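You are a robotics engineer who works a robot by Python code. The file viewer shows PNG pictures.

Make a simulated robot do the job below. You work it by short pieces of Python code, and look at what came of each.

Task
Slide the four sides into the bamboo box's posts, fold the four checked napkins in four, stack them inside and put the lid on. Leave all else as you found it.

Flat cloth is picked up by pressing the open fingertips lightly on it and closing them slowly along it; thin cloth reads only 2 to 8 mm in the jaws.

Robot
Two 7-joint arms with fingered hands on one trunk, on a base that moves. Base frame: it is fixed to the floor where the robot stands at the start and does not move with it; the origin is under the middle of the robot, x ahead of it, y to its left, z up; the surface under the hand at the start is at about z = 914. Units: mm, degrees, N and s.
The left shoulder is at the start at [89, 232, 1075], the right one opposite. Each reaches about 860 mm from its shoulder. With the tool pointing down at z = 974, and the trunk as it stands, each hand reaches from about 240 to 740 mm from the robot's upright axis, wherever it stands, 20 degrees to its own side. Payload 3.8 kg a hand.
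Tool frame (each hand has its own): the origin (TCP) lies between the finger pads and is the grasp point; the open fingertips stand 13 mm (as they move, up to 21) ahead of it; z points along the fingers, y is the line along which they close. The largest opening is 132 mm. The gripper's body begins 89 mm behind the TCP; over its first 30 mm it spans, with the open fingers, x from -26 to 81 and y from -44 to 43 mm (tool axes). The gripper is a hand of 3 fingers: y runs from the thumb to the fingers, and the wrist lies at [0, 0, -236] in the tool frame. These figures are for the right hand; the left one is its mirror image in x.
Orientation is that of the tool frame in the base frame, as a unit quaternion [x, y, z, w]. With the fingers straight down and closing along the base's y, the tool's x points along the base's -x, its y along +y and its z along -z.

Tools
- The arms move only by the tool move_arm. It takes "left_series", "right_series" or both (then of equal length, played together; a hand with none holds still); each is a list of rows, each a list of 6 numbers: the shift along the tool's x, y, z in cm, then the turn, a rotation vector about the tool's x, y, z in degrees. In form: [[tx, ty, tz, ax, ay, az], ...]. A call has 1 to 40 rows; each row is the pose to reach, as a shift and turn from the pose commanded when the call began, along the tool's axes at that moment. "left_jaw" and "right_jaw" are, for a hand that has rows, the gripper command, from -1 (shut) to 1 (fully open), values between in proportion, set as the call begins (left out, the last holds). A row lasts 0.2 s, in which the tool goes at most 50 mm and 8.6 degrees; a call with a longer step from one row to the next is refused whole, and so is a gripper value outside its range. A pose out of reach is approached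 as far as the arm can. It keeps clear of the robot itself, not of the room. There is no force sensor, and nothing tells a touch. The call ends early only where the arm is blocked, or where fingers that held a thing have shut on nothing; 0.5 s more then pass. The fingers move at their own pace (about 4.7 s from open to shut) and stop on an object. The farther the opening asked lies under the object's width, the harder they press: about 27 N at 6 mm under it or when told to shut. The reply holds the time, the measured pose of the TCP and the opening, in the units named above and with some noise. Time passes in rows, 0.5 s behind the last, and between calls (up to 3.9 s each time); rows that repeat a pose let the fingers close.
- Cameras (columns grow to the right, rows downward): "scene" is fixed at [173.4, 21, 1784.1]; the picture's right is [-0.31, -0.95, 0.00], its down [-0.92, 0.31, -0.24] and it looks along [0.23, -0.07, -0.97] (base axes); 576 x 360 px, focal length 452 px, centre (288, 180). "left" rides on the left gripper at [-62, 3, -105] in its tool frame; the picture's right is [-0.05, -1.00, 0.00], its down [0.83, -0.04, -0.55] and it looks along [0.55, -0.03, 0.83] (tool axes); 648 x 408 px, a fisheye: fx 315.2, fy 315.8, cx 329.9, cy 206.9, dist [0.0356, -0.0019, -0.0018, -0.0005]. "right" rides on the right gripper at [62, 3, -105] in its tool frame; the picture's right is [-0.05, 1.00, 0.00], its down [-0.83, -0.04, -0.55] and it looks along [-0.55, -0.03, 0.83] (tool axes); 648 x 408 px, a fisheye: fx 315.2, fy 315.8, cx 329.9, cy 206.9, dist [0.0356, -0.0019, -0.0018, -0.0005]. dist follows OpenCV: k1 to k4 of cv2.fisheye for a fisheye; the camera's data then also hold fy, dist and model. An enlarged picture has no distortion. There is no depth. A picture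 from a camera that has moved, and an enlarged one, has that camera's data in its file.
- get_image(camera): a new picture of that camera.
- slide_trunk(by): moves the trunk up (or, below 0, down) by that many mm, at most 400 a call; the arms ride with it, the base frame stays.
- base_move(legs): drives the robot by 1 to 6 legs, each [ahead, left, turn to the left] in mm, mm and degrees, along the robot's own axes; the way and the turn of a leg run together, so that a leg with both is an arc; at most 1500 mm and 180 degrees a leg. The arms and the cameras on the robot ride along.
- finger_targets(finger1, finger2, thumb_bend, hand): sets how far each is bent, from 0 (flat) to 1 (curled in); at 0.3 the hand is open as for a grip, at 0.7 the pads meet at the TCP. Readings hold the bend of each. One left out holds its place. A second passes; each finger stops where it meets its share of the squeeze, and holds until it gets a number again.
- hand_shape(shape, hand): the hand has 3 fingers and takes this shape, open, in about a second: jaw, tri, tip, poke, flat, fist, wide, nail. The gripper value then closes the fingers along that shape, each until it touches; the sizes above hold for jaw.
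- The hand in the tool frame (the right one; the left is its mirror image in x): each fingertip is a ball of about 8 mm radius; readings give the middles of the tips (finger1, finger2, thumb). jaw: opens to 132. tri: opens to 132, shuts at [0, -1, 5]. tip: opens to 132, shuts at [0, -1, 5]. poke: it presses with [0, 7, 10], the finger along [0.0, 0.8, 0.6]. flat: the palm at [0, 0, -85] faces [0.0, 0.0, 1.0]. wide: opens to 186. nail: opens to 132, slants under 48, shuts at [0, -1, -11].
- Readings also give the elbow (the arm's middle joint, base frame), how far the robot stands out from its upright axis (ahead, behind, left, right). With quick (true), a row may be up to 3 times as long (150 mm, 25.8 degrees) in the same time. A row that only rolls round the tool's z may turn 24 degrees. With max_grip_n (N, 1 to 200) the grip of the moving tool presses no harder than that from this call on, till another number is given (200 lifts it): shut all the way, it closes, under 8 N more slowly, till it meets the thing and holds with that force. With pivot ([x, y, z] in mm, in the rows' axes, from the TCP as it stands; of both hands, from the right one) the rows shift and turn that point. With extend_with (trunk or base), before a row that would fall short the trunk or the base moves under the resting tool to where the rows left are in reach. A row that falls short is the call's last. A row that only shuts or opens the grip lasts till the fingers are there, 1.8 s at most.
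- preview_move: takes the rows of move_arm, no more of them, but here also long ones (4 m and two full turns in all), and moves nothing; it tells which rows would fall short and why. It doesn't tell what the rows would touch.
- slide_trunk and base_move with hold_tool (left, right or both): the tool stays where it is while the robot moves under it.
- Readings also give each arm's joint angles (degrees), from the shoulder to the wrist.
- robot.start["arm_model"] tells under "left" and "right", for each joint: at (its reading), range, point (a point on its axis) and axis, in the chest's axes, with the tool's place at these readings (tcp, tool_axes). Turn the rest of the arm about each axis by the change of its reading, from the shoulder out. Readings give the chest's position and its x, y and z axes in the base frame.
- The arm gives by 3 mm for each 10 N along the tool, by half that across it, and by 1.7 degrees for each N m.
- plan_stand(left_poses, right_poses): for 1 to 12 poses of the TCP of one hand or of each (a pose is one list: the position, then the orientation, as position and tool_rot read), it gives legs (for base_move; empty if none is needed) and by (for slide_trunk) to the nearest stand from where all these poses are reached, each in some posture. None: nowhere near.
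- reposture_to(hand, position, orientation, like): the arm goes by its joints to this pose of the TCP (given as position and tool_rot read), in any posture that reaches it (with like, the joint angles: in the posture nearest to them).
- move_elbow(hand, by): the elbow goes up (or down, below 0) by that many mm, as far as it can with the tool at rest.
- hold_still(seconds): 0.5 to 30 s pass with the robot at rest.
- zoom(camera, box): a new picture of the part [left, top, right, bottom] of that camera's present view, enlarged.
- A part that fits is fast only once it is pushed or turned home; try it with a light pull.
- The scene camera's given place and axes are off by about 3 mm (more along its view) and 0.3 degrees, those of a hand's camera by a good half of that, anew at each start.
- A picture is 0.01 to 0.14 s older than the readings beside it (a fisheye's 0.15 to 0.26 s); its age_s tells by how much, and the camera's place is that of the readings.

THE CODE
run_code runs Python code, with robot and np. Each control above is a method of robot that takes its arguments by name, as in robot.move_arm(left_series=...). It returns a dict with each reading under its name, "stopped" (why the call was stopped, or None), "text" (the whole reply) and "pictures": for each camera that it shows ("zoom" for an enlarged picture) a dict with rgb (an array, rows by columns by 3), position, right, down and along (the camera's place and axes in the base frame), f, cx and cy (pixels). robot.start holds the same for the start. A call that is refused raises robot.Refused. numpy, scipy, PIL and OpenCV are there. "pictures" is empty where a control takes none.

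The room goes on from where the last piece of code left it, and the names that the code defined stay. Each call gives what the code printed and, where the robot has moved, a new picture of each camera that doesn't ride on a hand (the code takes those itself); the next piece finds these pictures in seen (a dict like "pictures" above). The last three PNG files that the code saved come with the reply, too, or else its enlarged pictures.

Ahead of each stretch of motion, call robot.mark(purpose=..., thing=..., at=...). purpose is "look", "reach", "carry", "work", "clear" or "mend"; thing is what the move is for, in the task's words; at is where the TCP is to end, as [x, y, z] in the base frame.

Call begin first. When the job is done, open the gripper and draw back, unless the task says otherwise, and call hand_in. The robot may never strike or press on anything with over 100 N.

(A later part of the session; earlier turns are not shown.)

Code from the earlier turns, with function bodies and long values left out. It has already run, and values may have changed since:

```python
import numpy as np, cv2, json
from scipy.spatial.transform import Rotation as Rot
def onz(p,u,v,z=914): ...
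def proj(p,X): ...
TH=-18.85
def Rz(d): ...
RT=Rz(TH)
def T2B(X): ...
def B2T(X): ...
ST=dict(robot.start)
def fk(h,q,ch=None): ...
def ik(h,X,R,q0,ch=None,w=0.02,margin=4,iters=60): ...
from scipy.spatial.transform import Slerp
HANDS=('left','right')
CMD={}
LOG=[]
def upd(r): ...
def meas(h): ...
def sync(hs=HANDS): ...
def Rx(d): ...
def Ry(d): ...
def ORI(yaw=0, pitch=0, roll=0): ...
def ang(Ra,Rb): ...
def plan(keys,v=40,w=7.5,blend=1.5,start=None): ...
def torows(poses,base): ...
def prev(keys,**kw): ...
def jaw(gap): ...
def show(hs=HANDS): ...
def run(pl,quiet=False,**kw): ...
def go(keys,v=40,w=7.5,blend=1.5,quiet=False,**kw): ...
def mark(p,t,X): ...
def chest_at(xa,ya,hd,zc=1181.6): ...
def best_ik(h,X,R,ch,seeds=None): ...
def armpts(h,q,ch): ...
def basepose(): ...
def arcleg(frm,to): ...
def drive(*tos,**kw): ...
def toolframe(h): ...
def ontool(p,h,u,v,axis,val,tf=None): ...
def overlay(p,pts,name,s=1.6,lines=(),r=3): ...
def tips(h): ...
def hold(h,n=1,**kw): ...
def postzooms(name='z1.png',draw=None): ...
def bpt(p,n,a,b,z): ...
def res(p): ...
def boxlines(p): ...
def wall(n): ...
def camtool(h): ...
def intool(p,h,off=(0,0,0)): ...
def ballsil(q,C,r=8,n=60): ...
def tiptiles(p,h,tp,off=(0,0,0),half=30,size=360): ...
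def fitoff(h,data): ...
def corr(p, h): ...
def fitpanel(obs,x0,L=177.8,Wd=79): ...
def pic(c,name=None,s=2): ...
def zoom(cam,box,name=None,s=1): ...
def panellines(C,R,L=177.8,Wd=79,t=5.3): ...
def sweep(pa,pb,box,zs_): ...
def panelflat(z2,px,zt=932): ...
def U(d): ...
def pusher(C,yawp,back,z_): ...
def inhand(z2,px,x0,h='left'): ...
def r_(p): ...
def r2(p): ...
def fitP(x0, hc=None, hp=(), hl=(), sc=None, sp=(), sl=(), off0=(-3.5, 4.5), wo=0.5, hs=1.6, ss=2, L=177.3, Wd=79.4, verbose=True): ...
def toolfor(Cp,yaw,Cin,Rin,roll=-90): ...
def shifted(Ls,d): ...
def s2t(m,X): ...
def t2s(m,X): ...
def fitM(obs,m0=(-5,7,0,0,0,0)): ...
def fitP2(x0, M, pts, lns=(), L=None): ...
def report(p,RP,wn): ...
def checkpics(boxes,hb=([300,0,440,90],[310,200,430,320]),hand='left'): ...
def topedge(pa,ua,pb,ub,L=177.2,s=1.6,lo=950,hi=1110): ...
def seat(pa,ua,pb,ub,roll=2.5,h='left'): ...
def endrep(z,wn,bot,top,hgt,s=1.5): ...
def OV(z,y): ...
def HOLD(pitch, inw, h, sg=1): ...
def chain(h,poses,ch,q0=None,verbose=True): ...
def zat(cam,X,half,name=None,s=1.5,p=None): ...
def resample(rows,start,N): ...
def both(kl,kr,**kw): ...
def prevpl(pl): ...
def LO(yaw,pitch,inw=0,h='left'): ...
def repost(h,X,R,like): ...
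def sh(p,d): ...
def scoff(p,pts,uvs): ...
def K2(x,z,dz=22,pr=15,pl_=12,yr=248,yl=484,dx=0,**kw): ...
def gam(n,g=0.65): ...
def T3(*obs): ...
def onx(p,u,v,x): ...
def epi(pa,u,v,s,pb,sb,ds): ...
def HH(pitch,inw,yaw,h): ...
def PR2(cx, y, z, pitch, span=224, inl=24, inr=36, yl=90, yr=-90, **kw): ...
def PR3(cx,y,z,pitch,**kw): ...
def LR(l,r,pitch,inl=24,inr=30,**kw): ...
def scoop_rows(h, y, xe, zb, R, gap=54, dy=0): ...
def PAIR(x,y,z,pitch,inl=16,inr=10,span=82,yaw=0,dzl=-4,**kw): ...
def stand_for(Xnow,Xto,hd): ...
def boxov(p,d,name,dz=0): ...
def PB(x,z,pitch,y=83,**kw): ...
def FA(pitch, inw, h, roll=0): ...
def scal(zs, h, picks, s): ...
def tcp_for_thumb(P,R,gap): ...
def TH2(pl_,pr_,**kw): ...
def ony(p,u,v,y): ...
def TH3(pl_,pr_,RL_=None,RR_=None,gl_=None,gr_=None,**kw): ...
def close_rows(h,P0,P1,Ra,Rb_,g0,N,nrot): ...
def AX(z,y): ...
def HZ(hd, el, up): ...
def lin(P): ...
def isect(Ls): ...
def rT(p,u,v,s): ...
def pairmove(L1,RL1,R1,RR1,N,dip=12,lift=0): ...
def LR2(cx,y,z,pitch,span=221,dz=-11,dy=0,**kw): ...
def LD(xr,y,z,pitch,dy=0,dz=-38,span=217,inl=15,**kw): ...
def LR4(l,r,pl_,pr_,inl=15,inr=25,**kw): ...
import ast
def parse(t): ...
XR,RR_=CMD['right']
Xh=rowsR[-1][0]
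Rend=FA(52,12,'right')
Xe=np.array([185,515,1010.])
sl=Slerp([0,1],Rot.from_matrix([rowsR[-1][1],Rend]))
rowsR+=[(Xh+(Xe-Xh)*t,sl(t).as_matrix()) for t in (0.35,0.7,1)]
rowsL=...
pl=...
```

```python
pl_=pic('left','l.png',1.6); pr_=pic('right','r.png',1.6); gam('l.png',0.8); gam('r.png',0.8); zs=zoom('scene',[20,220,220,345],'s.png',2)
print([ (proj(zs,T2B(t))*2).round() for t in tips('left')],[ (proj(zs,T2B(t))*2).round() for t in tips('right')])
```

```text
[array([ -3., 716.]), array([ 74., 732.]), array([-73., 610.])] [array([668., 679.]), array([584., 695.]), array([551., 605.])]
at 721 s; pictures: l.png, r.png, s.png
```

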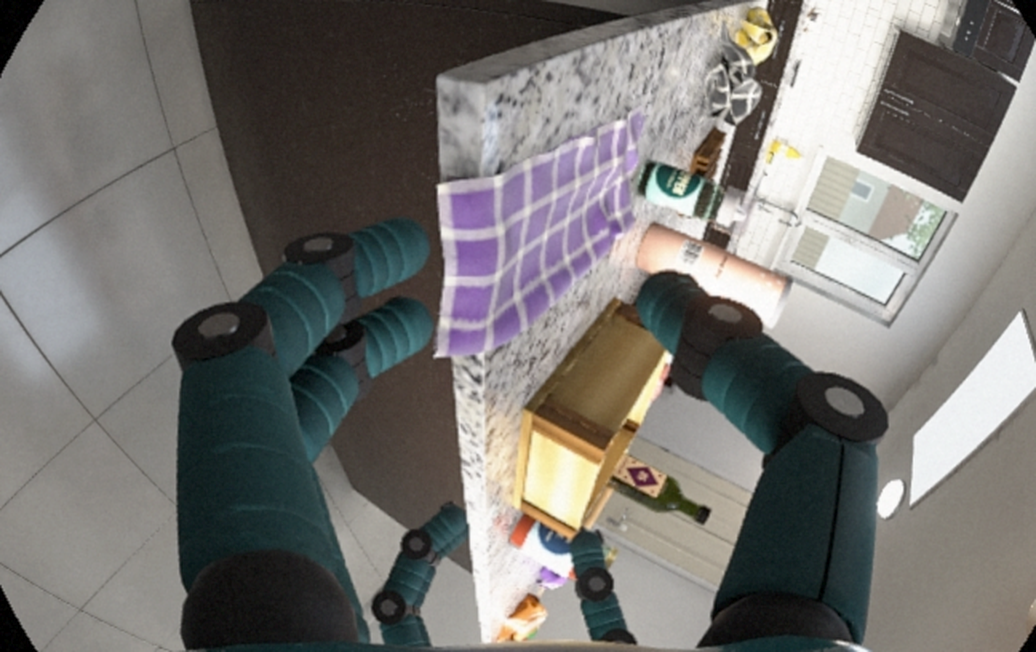

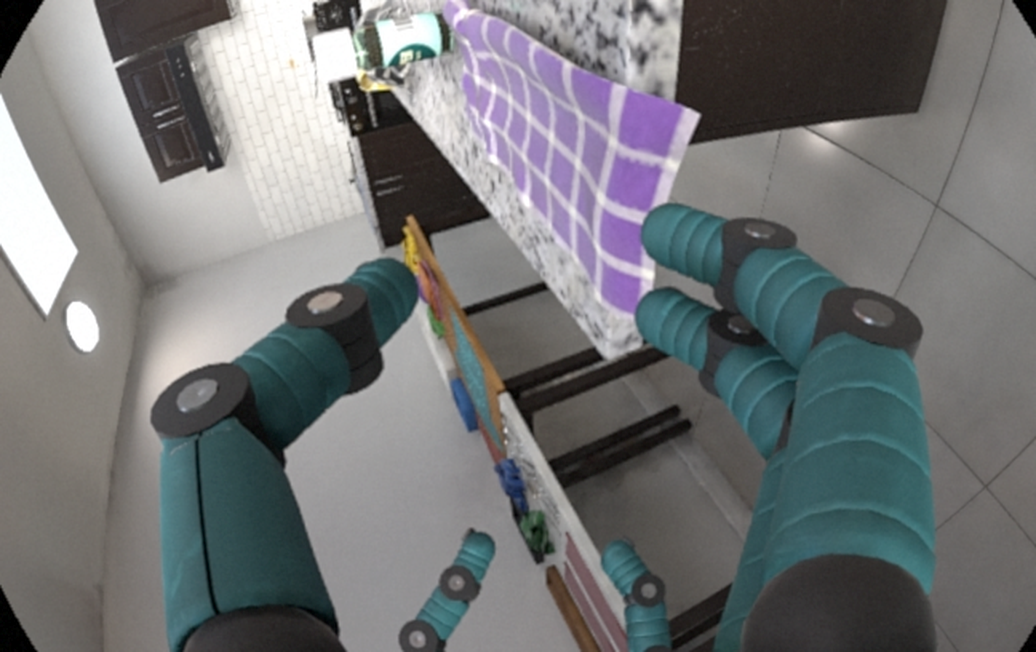

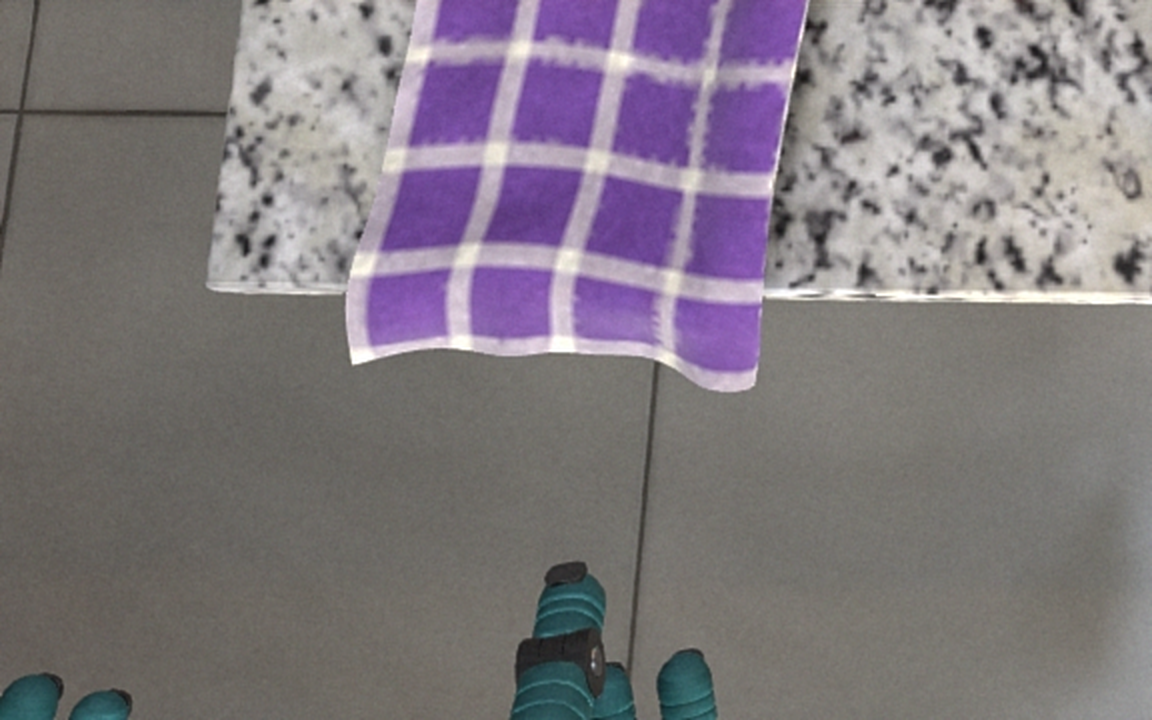

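```python
dR=scal(zs,'right',[(686,677),None,(571,604)],2); dL=scal(zs,'left',[(30,703),(101,717),None],2); print(dL,dR)
kl=[dict(left=([95,495,950],HOLD(74,12,'left'))),dict(left=([120,482,908],HOLD(85,12,'left')))]
kr=[dict(right=([100,352,950],HOLD(78,10,'right'))),dict(right=([127,356,908],HOLD(85,8,'right')))]
pl=both(kl,kr,v=22,w=6)
if prevpl(pl):
    mark('reach','purple napkin',[127,356,908]); run(pl)
```

```text
[-4.   8.2  0. ] [-0.4  5.3  0. ]
7 rows: every row is in reach
left T [119.8 482.4 908.2] err [-0.2  0.4  0.2] aerr 0.1 gap 54.0 q [ 66  39 -93 106 -33 -75 -67] elb [-143.  800. 1057.]
right T [126.5 356.3 908.3] err [-0.5  0.3  0.3] aerr 0.4 gap 54.4 q [  71   40 -100  106  -29  -81  -61] elb [-130.   69. 1082.]
at 723 s; pictures: scene
```

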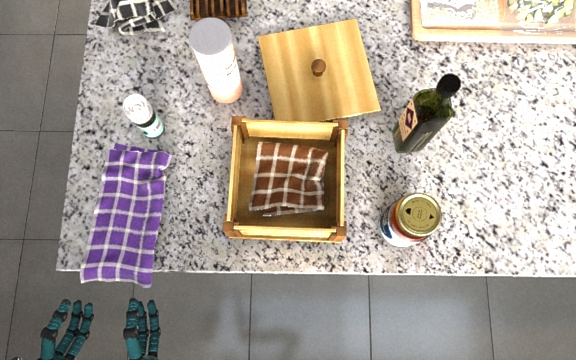

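```python
pl_=pic('left','l.png',1.6); pr_=pic('right','r.png',1.6); gam('l.png',0.75); gam('r.png',0.75); zs=zoom('scene',[20,220,220,345],'s.png',2)
print([ (proj(sh(zs,dL),T2B(t))*2).round() for t in tips('left')],[ (proj(sh(zs,dR),T2B(t))*2).round() for t in tips('right')])
```

```text
[array([329., 485.]), array([398., 500.]), array([265., 483.])] [array([761., 479.]), array([690., 490.]), array([658., 476.])]
at 723 s; pictures: l.png, r.png, s.png
```

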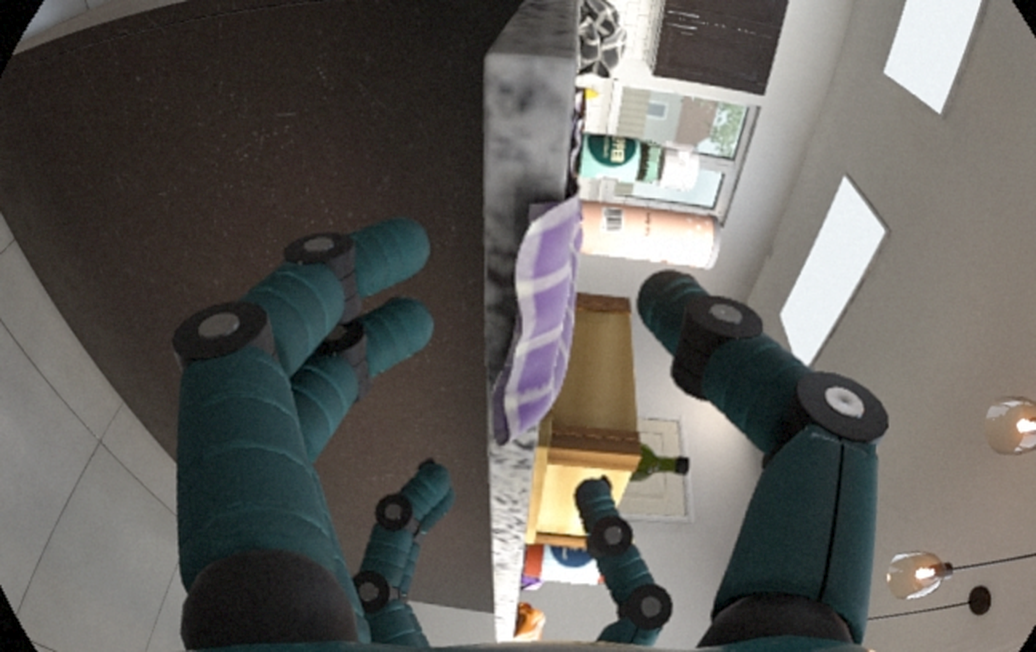

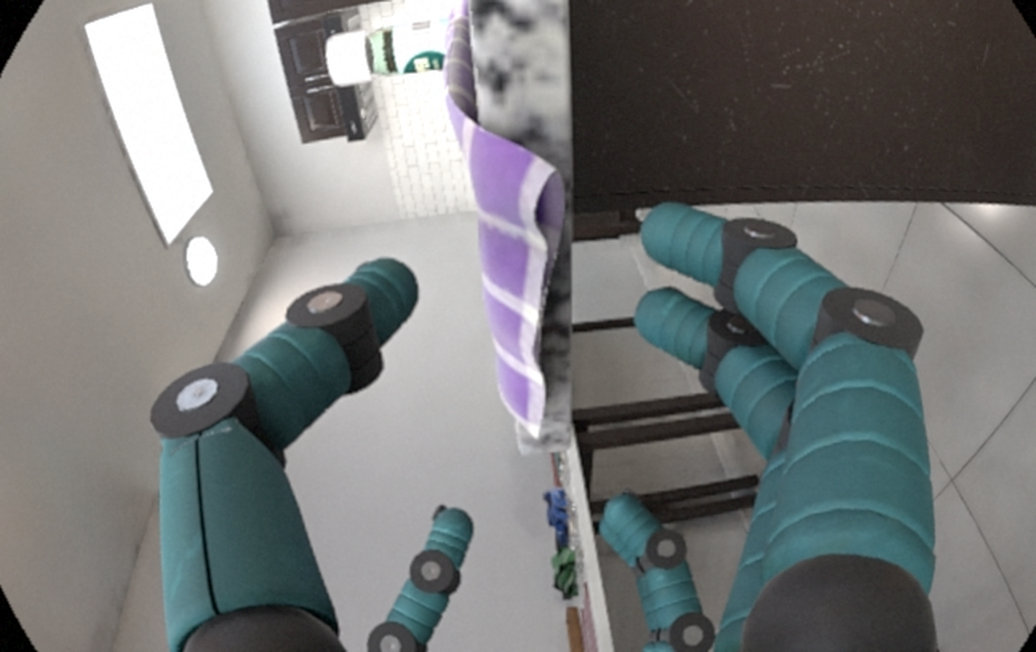

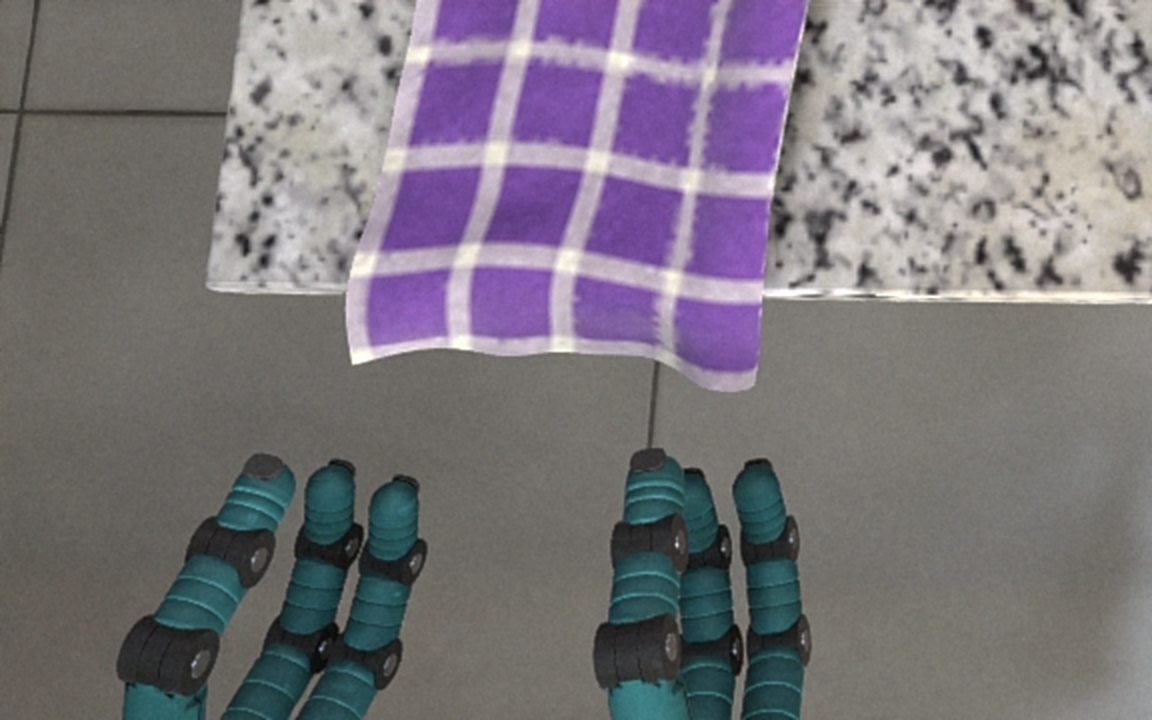

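```python
zl=zoom('left',[270,90,400,220],'l.png',1.5); gam('l.png',0.65); zr=zoom('right',[270,50,400,180],'r.png',1.5); gam('r.png',0.7)
print('slab R',[onx(pr_,u/1.6,v/1.6,190.5).round(1) for u,v in [(570,20),(572,200),(572,400),(473,50),(520,450)]])
print('slab L',[onx(pl_,u/1.6,v/1.6,187).round(1) for u,v in [(485,60),(486,300),(490,560),(575,57),(530,500)]])
```

```text
slab R [array([190.5, 304.6, 887.6]), array([190.5, 366.9, 888. ]), array([190.5, 474.3, 887.9]), array([190.5, 311.8, 917.2]), array([190.5, 511.8, 916.1])]
slab L [array([187. , 522.7, 884.1]), array([187. , 419.4, 884.7]), array([187. ,  78.3, 883.2]), array([187. , 525.9, 912.3]), array([187. , 228.4, 914.4])]
at 723 s; pictures: l.png, r.png
```

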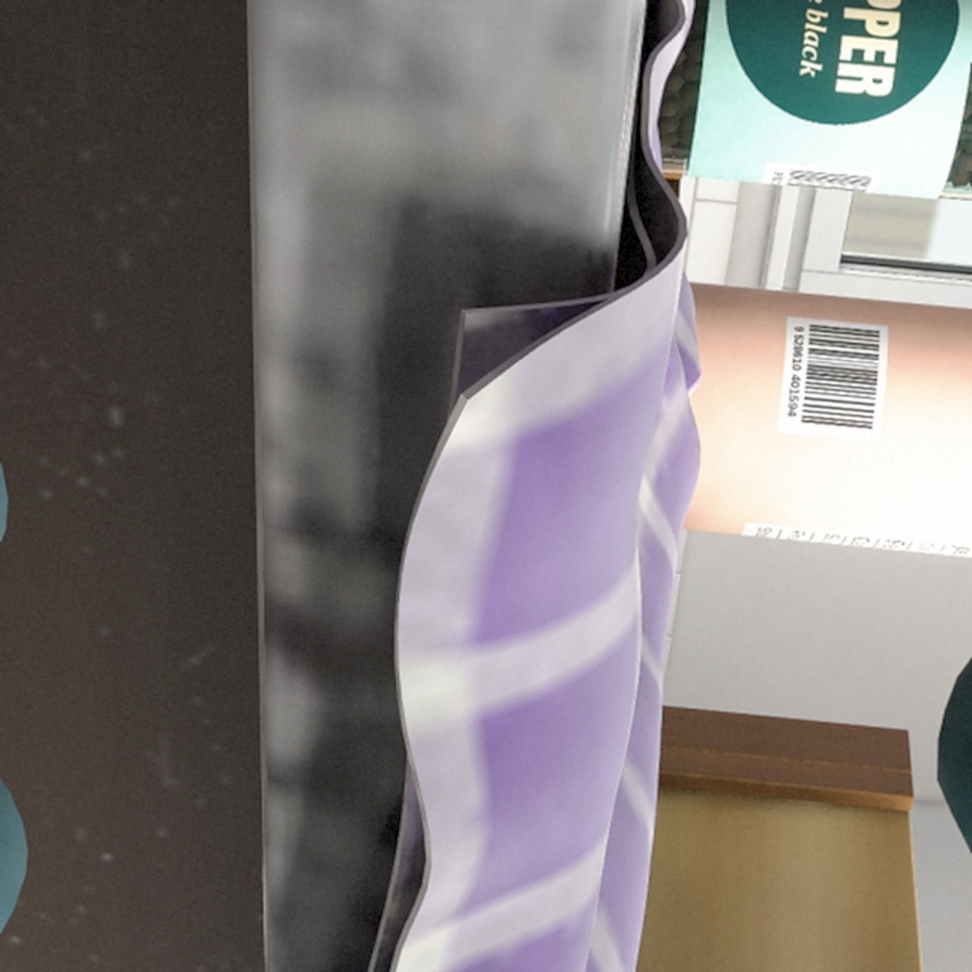

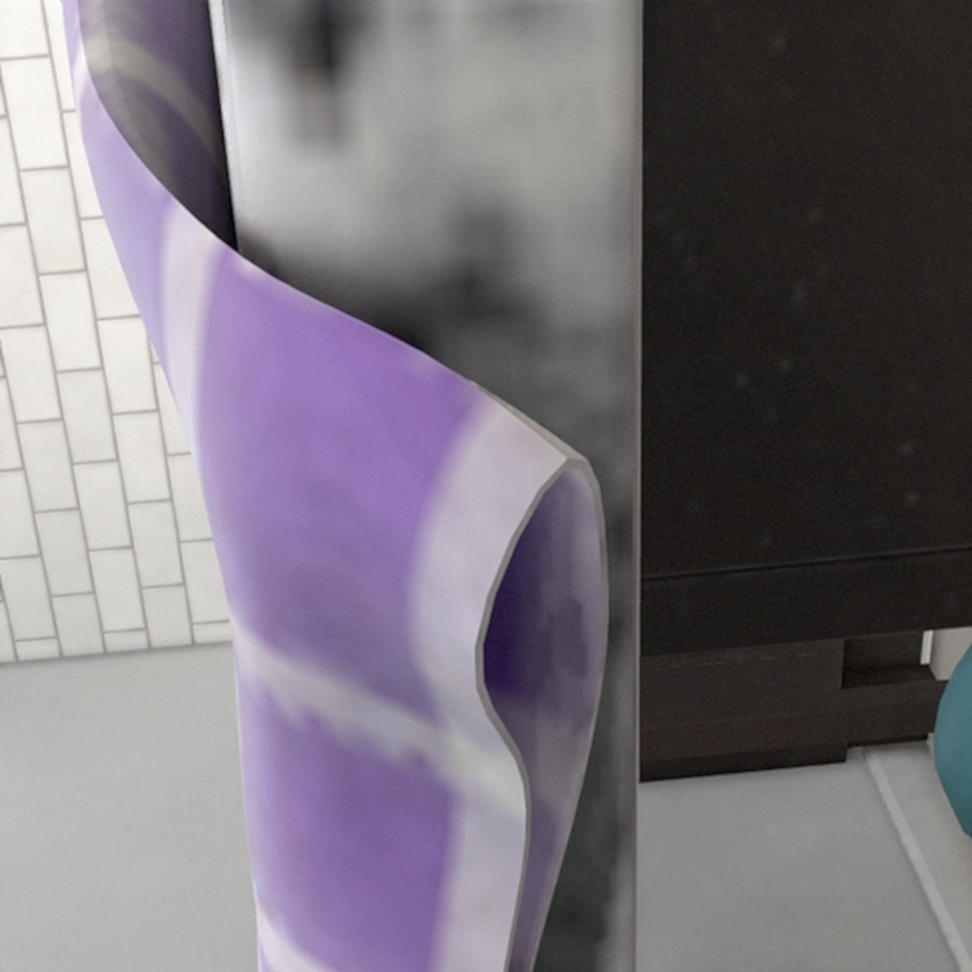

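```python
dRL=dR-dL+np.array([0,0,3.3]); print(dRL)
zsR=sh(zs,dR+np.array([0,0,3])); zsL=sh(zs,dL)
print('crease R',T3((zr,577,460,1.5),(zsR,756,384,2)), T3((zr,577,460,1.5),(sh(pl_,dRL),503,444,1.6)))
print('free top L',T3((zl,463,398,1.5),(zsL,352,364,2)))
print('lower corner'); 
for x in (165,170,175,180): print(onx(zl,463/1.5,310/1.5,x).round(1), onx(zr,605/1.5,600/1.5,x).round(1))
print('slab side by scene',(B2T(onz(zs,900/2,303/2,885))).round(1),(B2T(onz(zs,280/2,295/2,885))).round(1),(B2T(onz(zs,900/2,295/2,914))).round(1))
```

```text
[ 3.6 -2.9  3.3]
crease R (array([162.2, 343. , 896.6]), array([0.3, 0.3])) (array([164.1, 343.4, 898.1]), array([1.8, 1.8]))
free top L (array([163.5, 476.7, 903.6]), array([0.2, 0.2]))
lower corner
[165.  482.7 903.1] [165.  354.1 894.3]
[170.  479.7 902.8] [170.  356.7 893.6]
[175.  476.6 902.5] [175.  359.3 892.9]
[180.  473.6 902.2] [180.  361.9 892.2]
slab side by scene [189.7 294.  885. ] [190.4 504.1 885. ] [191.2 287.1 914. ]
at 723 s; pictures: none, as the robot has not moved
```

```python
R=HOLD(85,7,'right'); off=R@np.array([0,54/2+8.3,5.0]); print(off)
def tipp(P): return (np.array(P,float)-off,R)
rows=[tipp(p) for p in [(146,359,875),(163,360,877),(175,361,878),(178.5,361,879)]]
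mark('reach','purple napkin',rows[-1][0]); run(dict(right=rows),quiet=True)
X=rows[-1][0]; rows=[(X+np.array([-0.3*i,0,min(5,1.0*i)]),R) for i in range(1,8)]
run(dict(right=rows),right_jaw=-1,max_grip_n=15); print(ST['right_fingertips'])
```

```text
[  1.9   0.6 -35.6]
right T [174.9 360.6 919.3] err [ 0.3  0.2 -0.3] aerr 0.2 gap 15.6 q [ 73  38 -97  98 -25 -74 -61] elb [-122.   81. 1091.]
[[11.8, 17.4, 5.0], [-12.7, 14.9, 4.4], [0.4, -15.1, 4.0]]
at 726 s; pictures: scene
```

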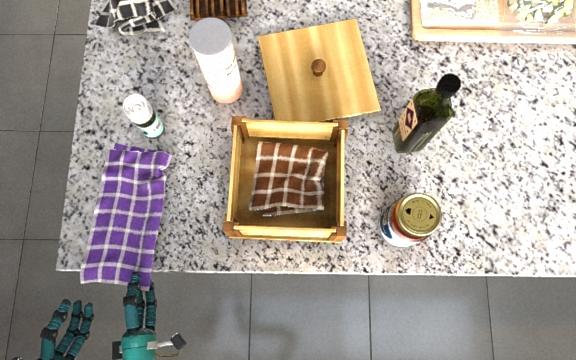

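```python
zr=zoom('right',[230,80,430,280],'r.png',1.4); gam('r.png',0.7); pl_=pic('left','l.png',1.6); gam('l.png',0.75); zs=zoom('scene',[20,220,220,345],'s.png',2)
```

```text
at 728 s; pictures: r.png, l.png, s.png
```

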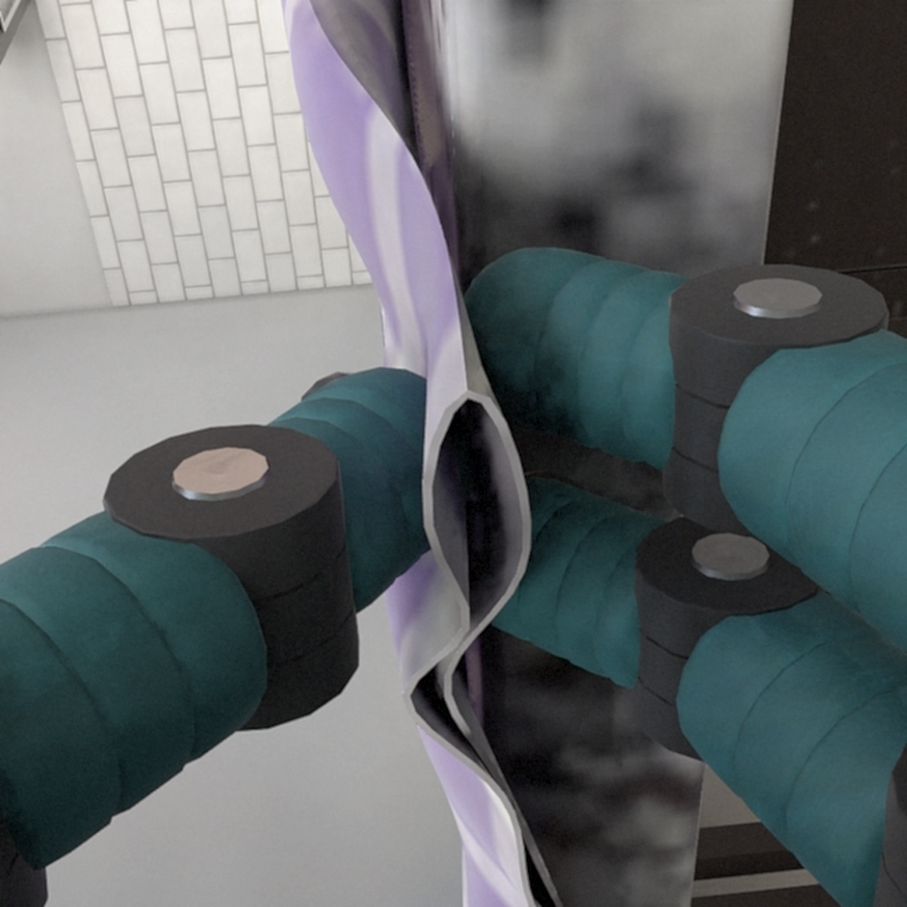

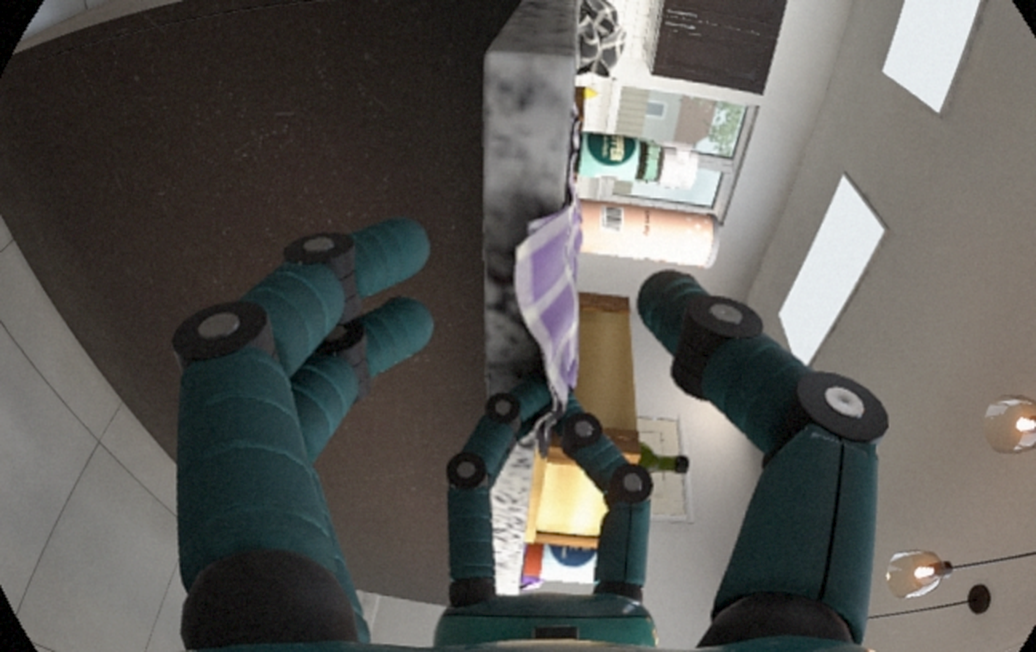

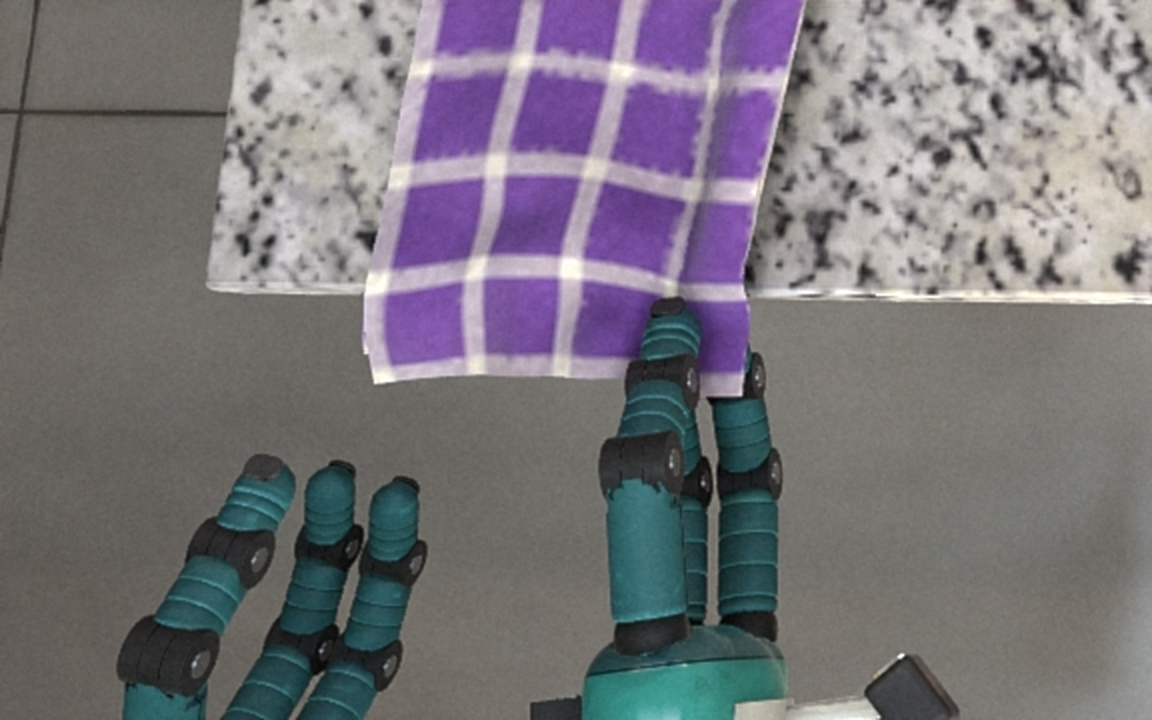

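```python
XR=CMD['right'][0]+np.array([-9,-4,1.])
RL_=HOLD(85,9,'left'); offL=RL_@np.array([0,54/2+8.3,5.0])
kl=[dict(left=(np.array([140,462,870.])-offL,RL_),n=3)]
kr=[dict(right=(XR,HOLD(85,12,'right')),n=3)]
mark('reach','purple napkin',kl[0]['left'][0]); run(both(kl,kr,blend=0.8)); print(ST['right_fingertips'])
```

```text
left T [138.1 463.4 905.5] err [-0.1  0.6 -0.1] aerr 0.1 gap 54.0 q [ 67  34 -92 100 -29 -77 -68] elb [-133.  768. 1052.]
right T [165.5 357.  920.3] err [-0.   0.6 -0.3] aerr 0.2 gap 0.0 q [ 73  42 -98 101 -29 -70 -59] elb [-127.   61. 1098.]
[[12.3, 6.5, 5.1], [-12.3, 5.2, 6.2], [0.3, -6.2, 5.3]]
at 729 s; pictures: scene
```

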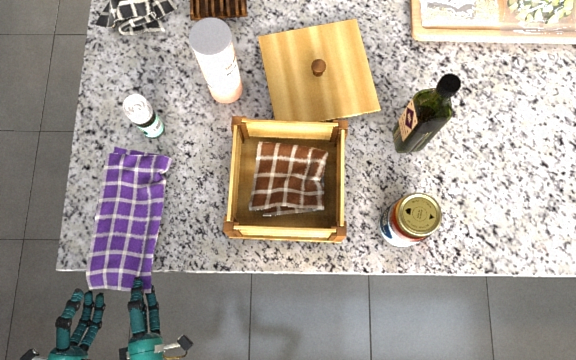

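```python
zl=zoom('left',[250,70,430,250],'l.png',1.4); gam('l.png',0.65); pr_=pic('right','r.png',1.6); gam('r.png',0.75); zs=zoom('scene',[50,240,180,321],'s.png',2)
```

```text
at 729 s; pictures: l.png, r.png, s.png
```

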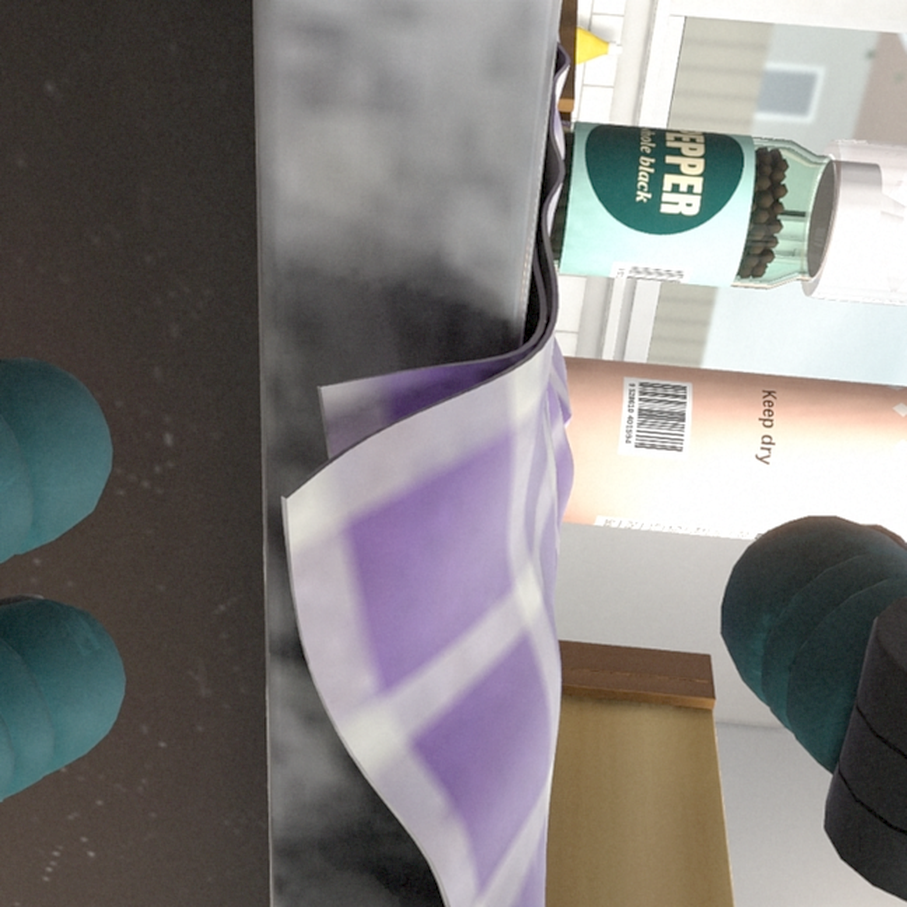

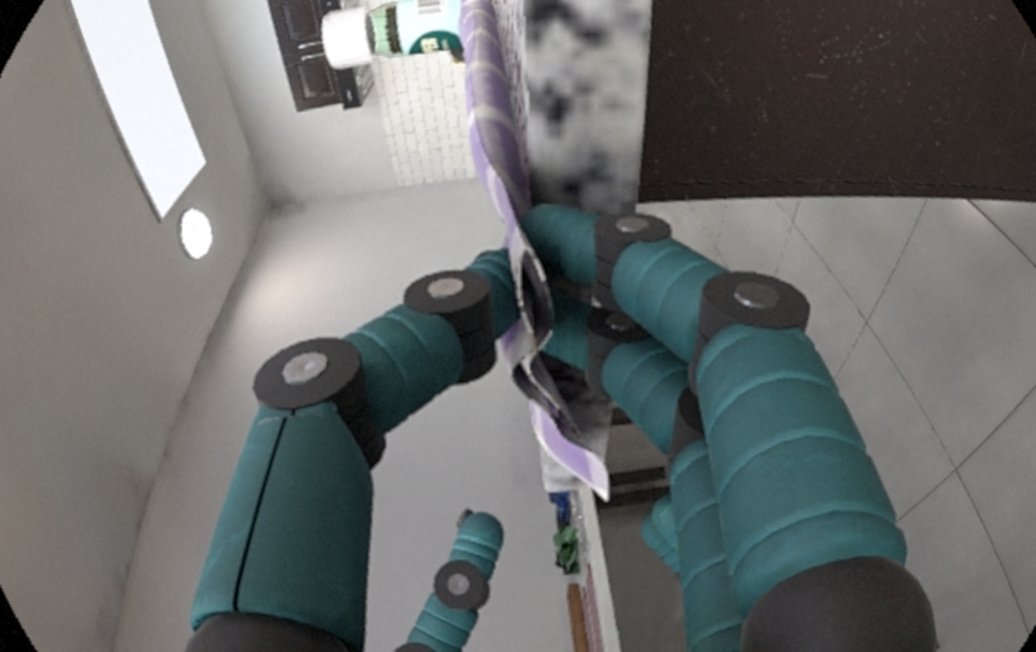

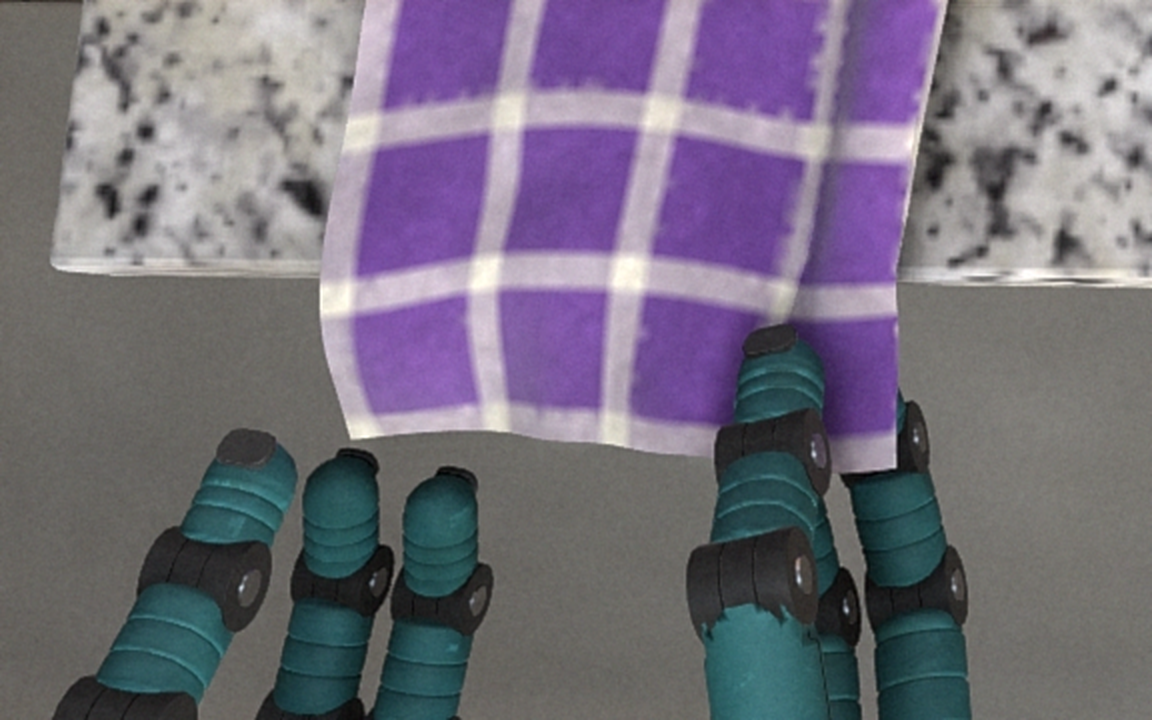

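```python
zsL=sh(zs,dL); prL=sh(pr_,-dRL)
print('top',T3((zl,284,497,1.4),(zsL,350,438,2)),T3((zl,284,497,1.4),(prL,607,501,1.6)))
print('lower'); epi(zl,319,387,1.4,prL,1.6,[130,135,140,145,150,155,160])
zr=zoom('right',[320,230,420,330],'r.png',1.3); gam('r.png',0.7)
```

```text
top (array([152.3, 464.4, 891.5]), array([0.5, 0.5])) (array([153.3, 463.3, 891.9]), array([0.7, 0.7]))
lower
    [151. 477. 895.] [600. 521.]
    [155. 474. 894.] [600. 509.]
    [159. 472. 894.] [600. 497.]
    [164. 469. 893.] [600. 485.]
    [168. 467. 892.] [600. 472.]
    [172. 464. 892.] [600. 460.]
    [176. 461. 891.] [600. 448.]
at 729 s; pictures: r.png
```

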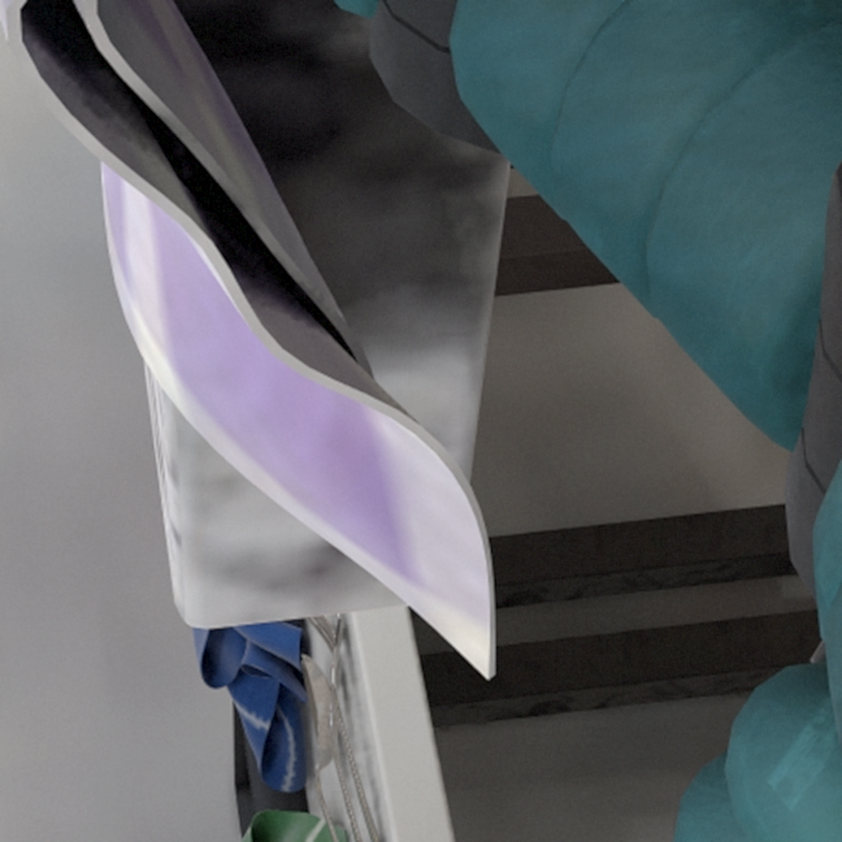

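```python
R=HOLD(85,11,'left'); off=R@np.array([0,54/2+8.3,5.0])
rows=[(np.array(p,float)-off,R) for p in [(153,455,873),(166,451,875),(171.5,450,876)]]
mark('reach','purple napkin',rows[-1][0]); run(dict(left=rows),quiet=True)
X=rows[-1][0]; rows=[(X+np.array([-0.3*i,0,min(6,1.2*i)]),R) for i in range(1,10)]
run(dict(left=rows),left_jaw=-1,max_grip_n=15); print(ST['left_fingertips'])
```

```text
left T [166.7 451.1 917.4] err [-0.3  0.1 -0.2] aerr 0.2 gap 2.6 q [ 70  33 -91  95 -28 -71 -67] elb [-125.  760. 1062.]
[[-12.5, 6.1, 5.2], [11.9, 10.9, 5.2], [0.1, -10.0, 4.2]]
at 732 s; pictures: scene
```

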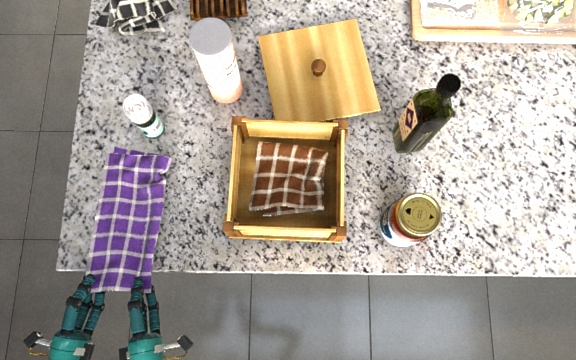

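```python
zl=zoom('left',[230,80,430,280],'l.png',1.4); gam('l.png',0.65); zs=zoom('scene',[50,240,180,321],'s.png',2)
```

```text
at 733 s; pictures: l.png, s.png
```

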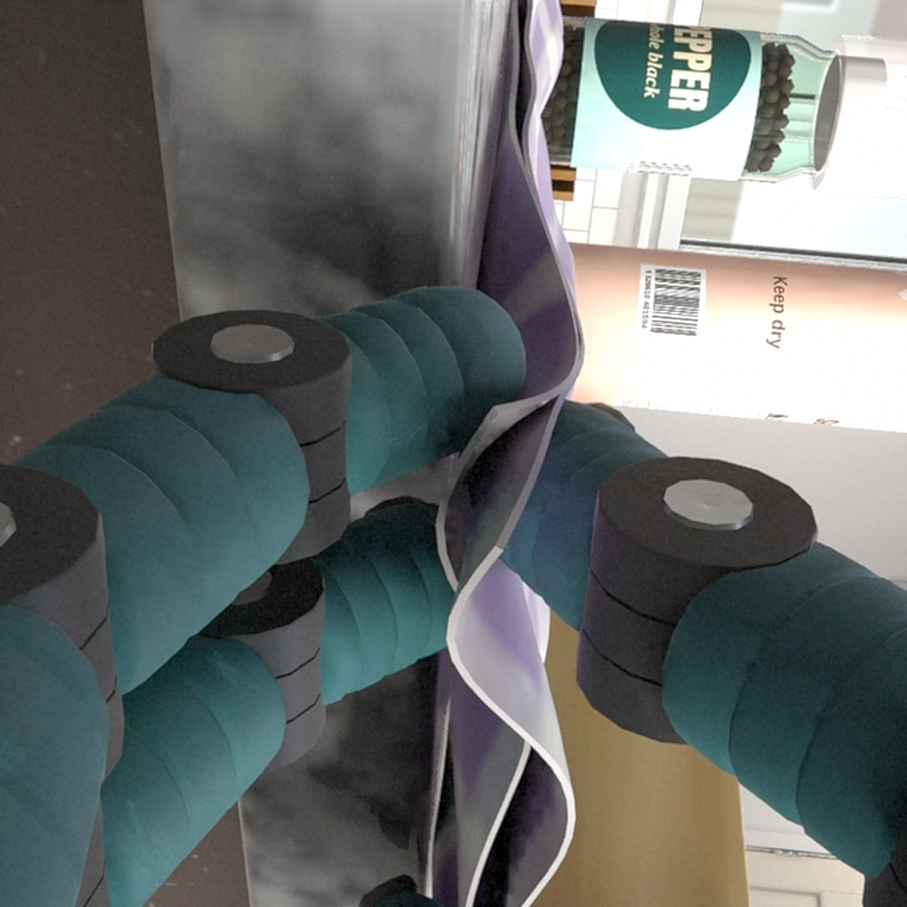

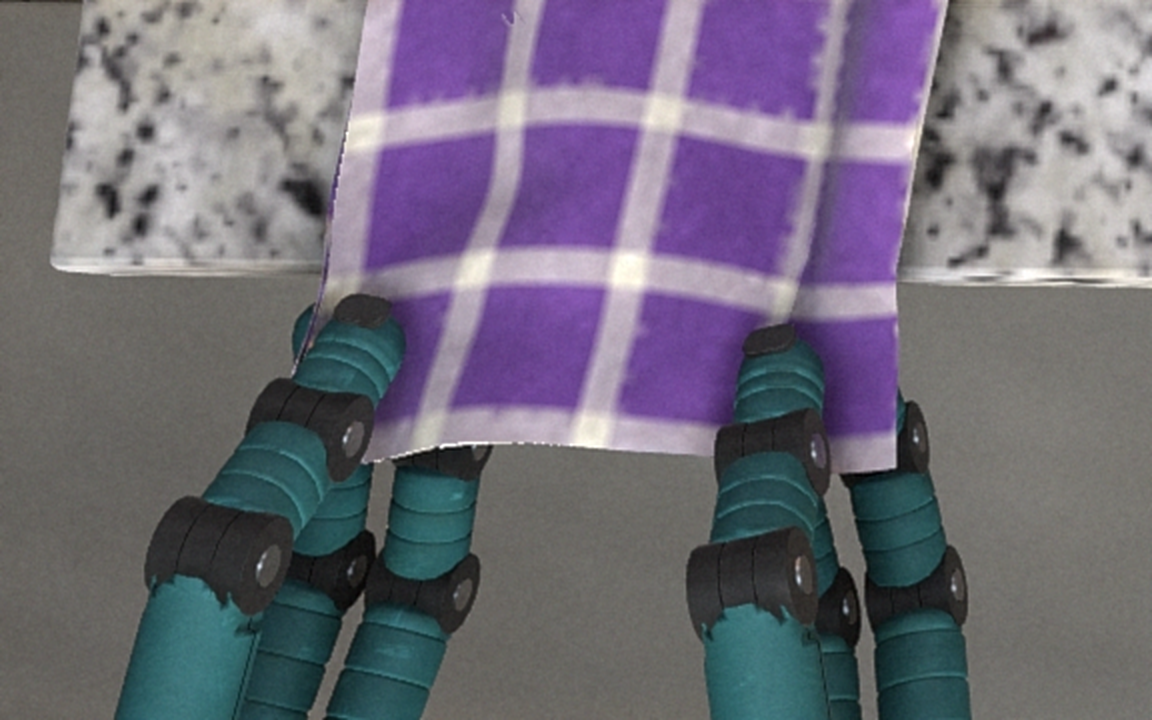

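```python
kw=dict(span=90,dzl=0,inl=13,inr=11)
keys=[PAIR(172,403,960,78,**kw),PAIR(185,403,1050,60,**kw),PAIR(160,403,1160,42,**kw),PAIR(105,403,1272,32,**kw)]
pl=plan(keys,v=24,w=6,blend=1.5)
if prevpl(pl):
    mark('carry','purple napkin',keys[-1]['right'][0]); run(pl)
```

```text
17 rows: every row is in reach
left T [ 100.6  451.2 1268.4] err [-0.8  0.4 -0.3] aerr 0.3 gap 0.0 q [ 118   48  -66   86   92  -84 -116] elb [-138.  759. 1356.]
right T [ 104.4  358.6 1271.6] err [-0.6  0.6 -0.4] aerr 0.3 gap 0.0 q [ 127   57  -81   89  102  -77 -121] elb [-174.   70. 1390.]
at 737 s; pictures: scene
```

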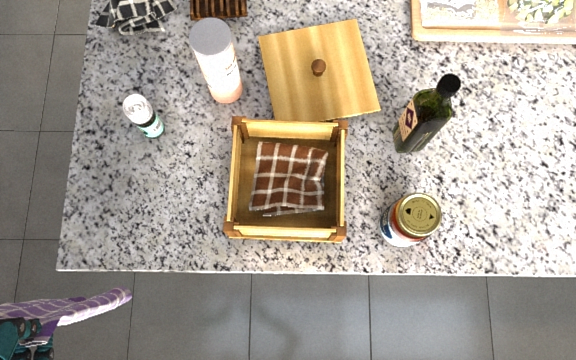

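```python
pl_=pic('left','l.png',1.6); pr_=pic('right','r.png',1.6); gam('l.png',0.7); gam('r.png',0.7); zs=zoom('scene',[0,200,256,360],'s.png',2); print(ST['left_fingertips'],ST['right_fingertips'])
```

```text
[[-11.7, 3.3, 7.1], [12.4, 5.4, 6.2], [0.1, -7.1, 5.1]] [[12.3, 6.5, 5.1], [-11.7, 4.2, 5.5], [0.3, -6.2, 5.3]]
at 738 s; pictures: l.png, r.png, s.png
```

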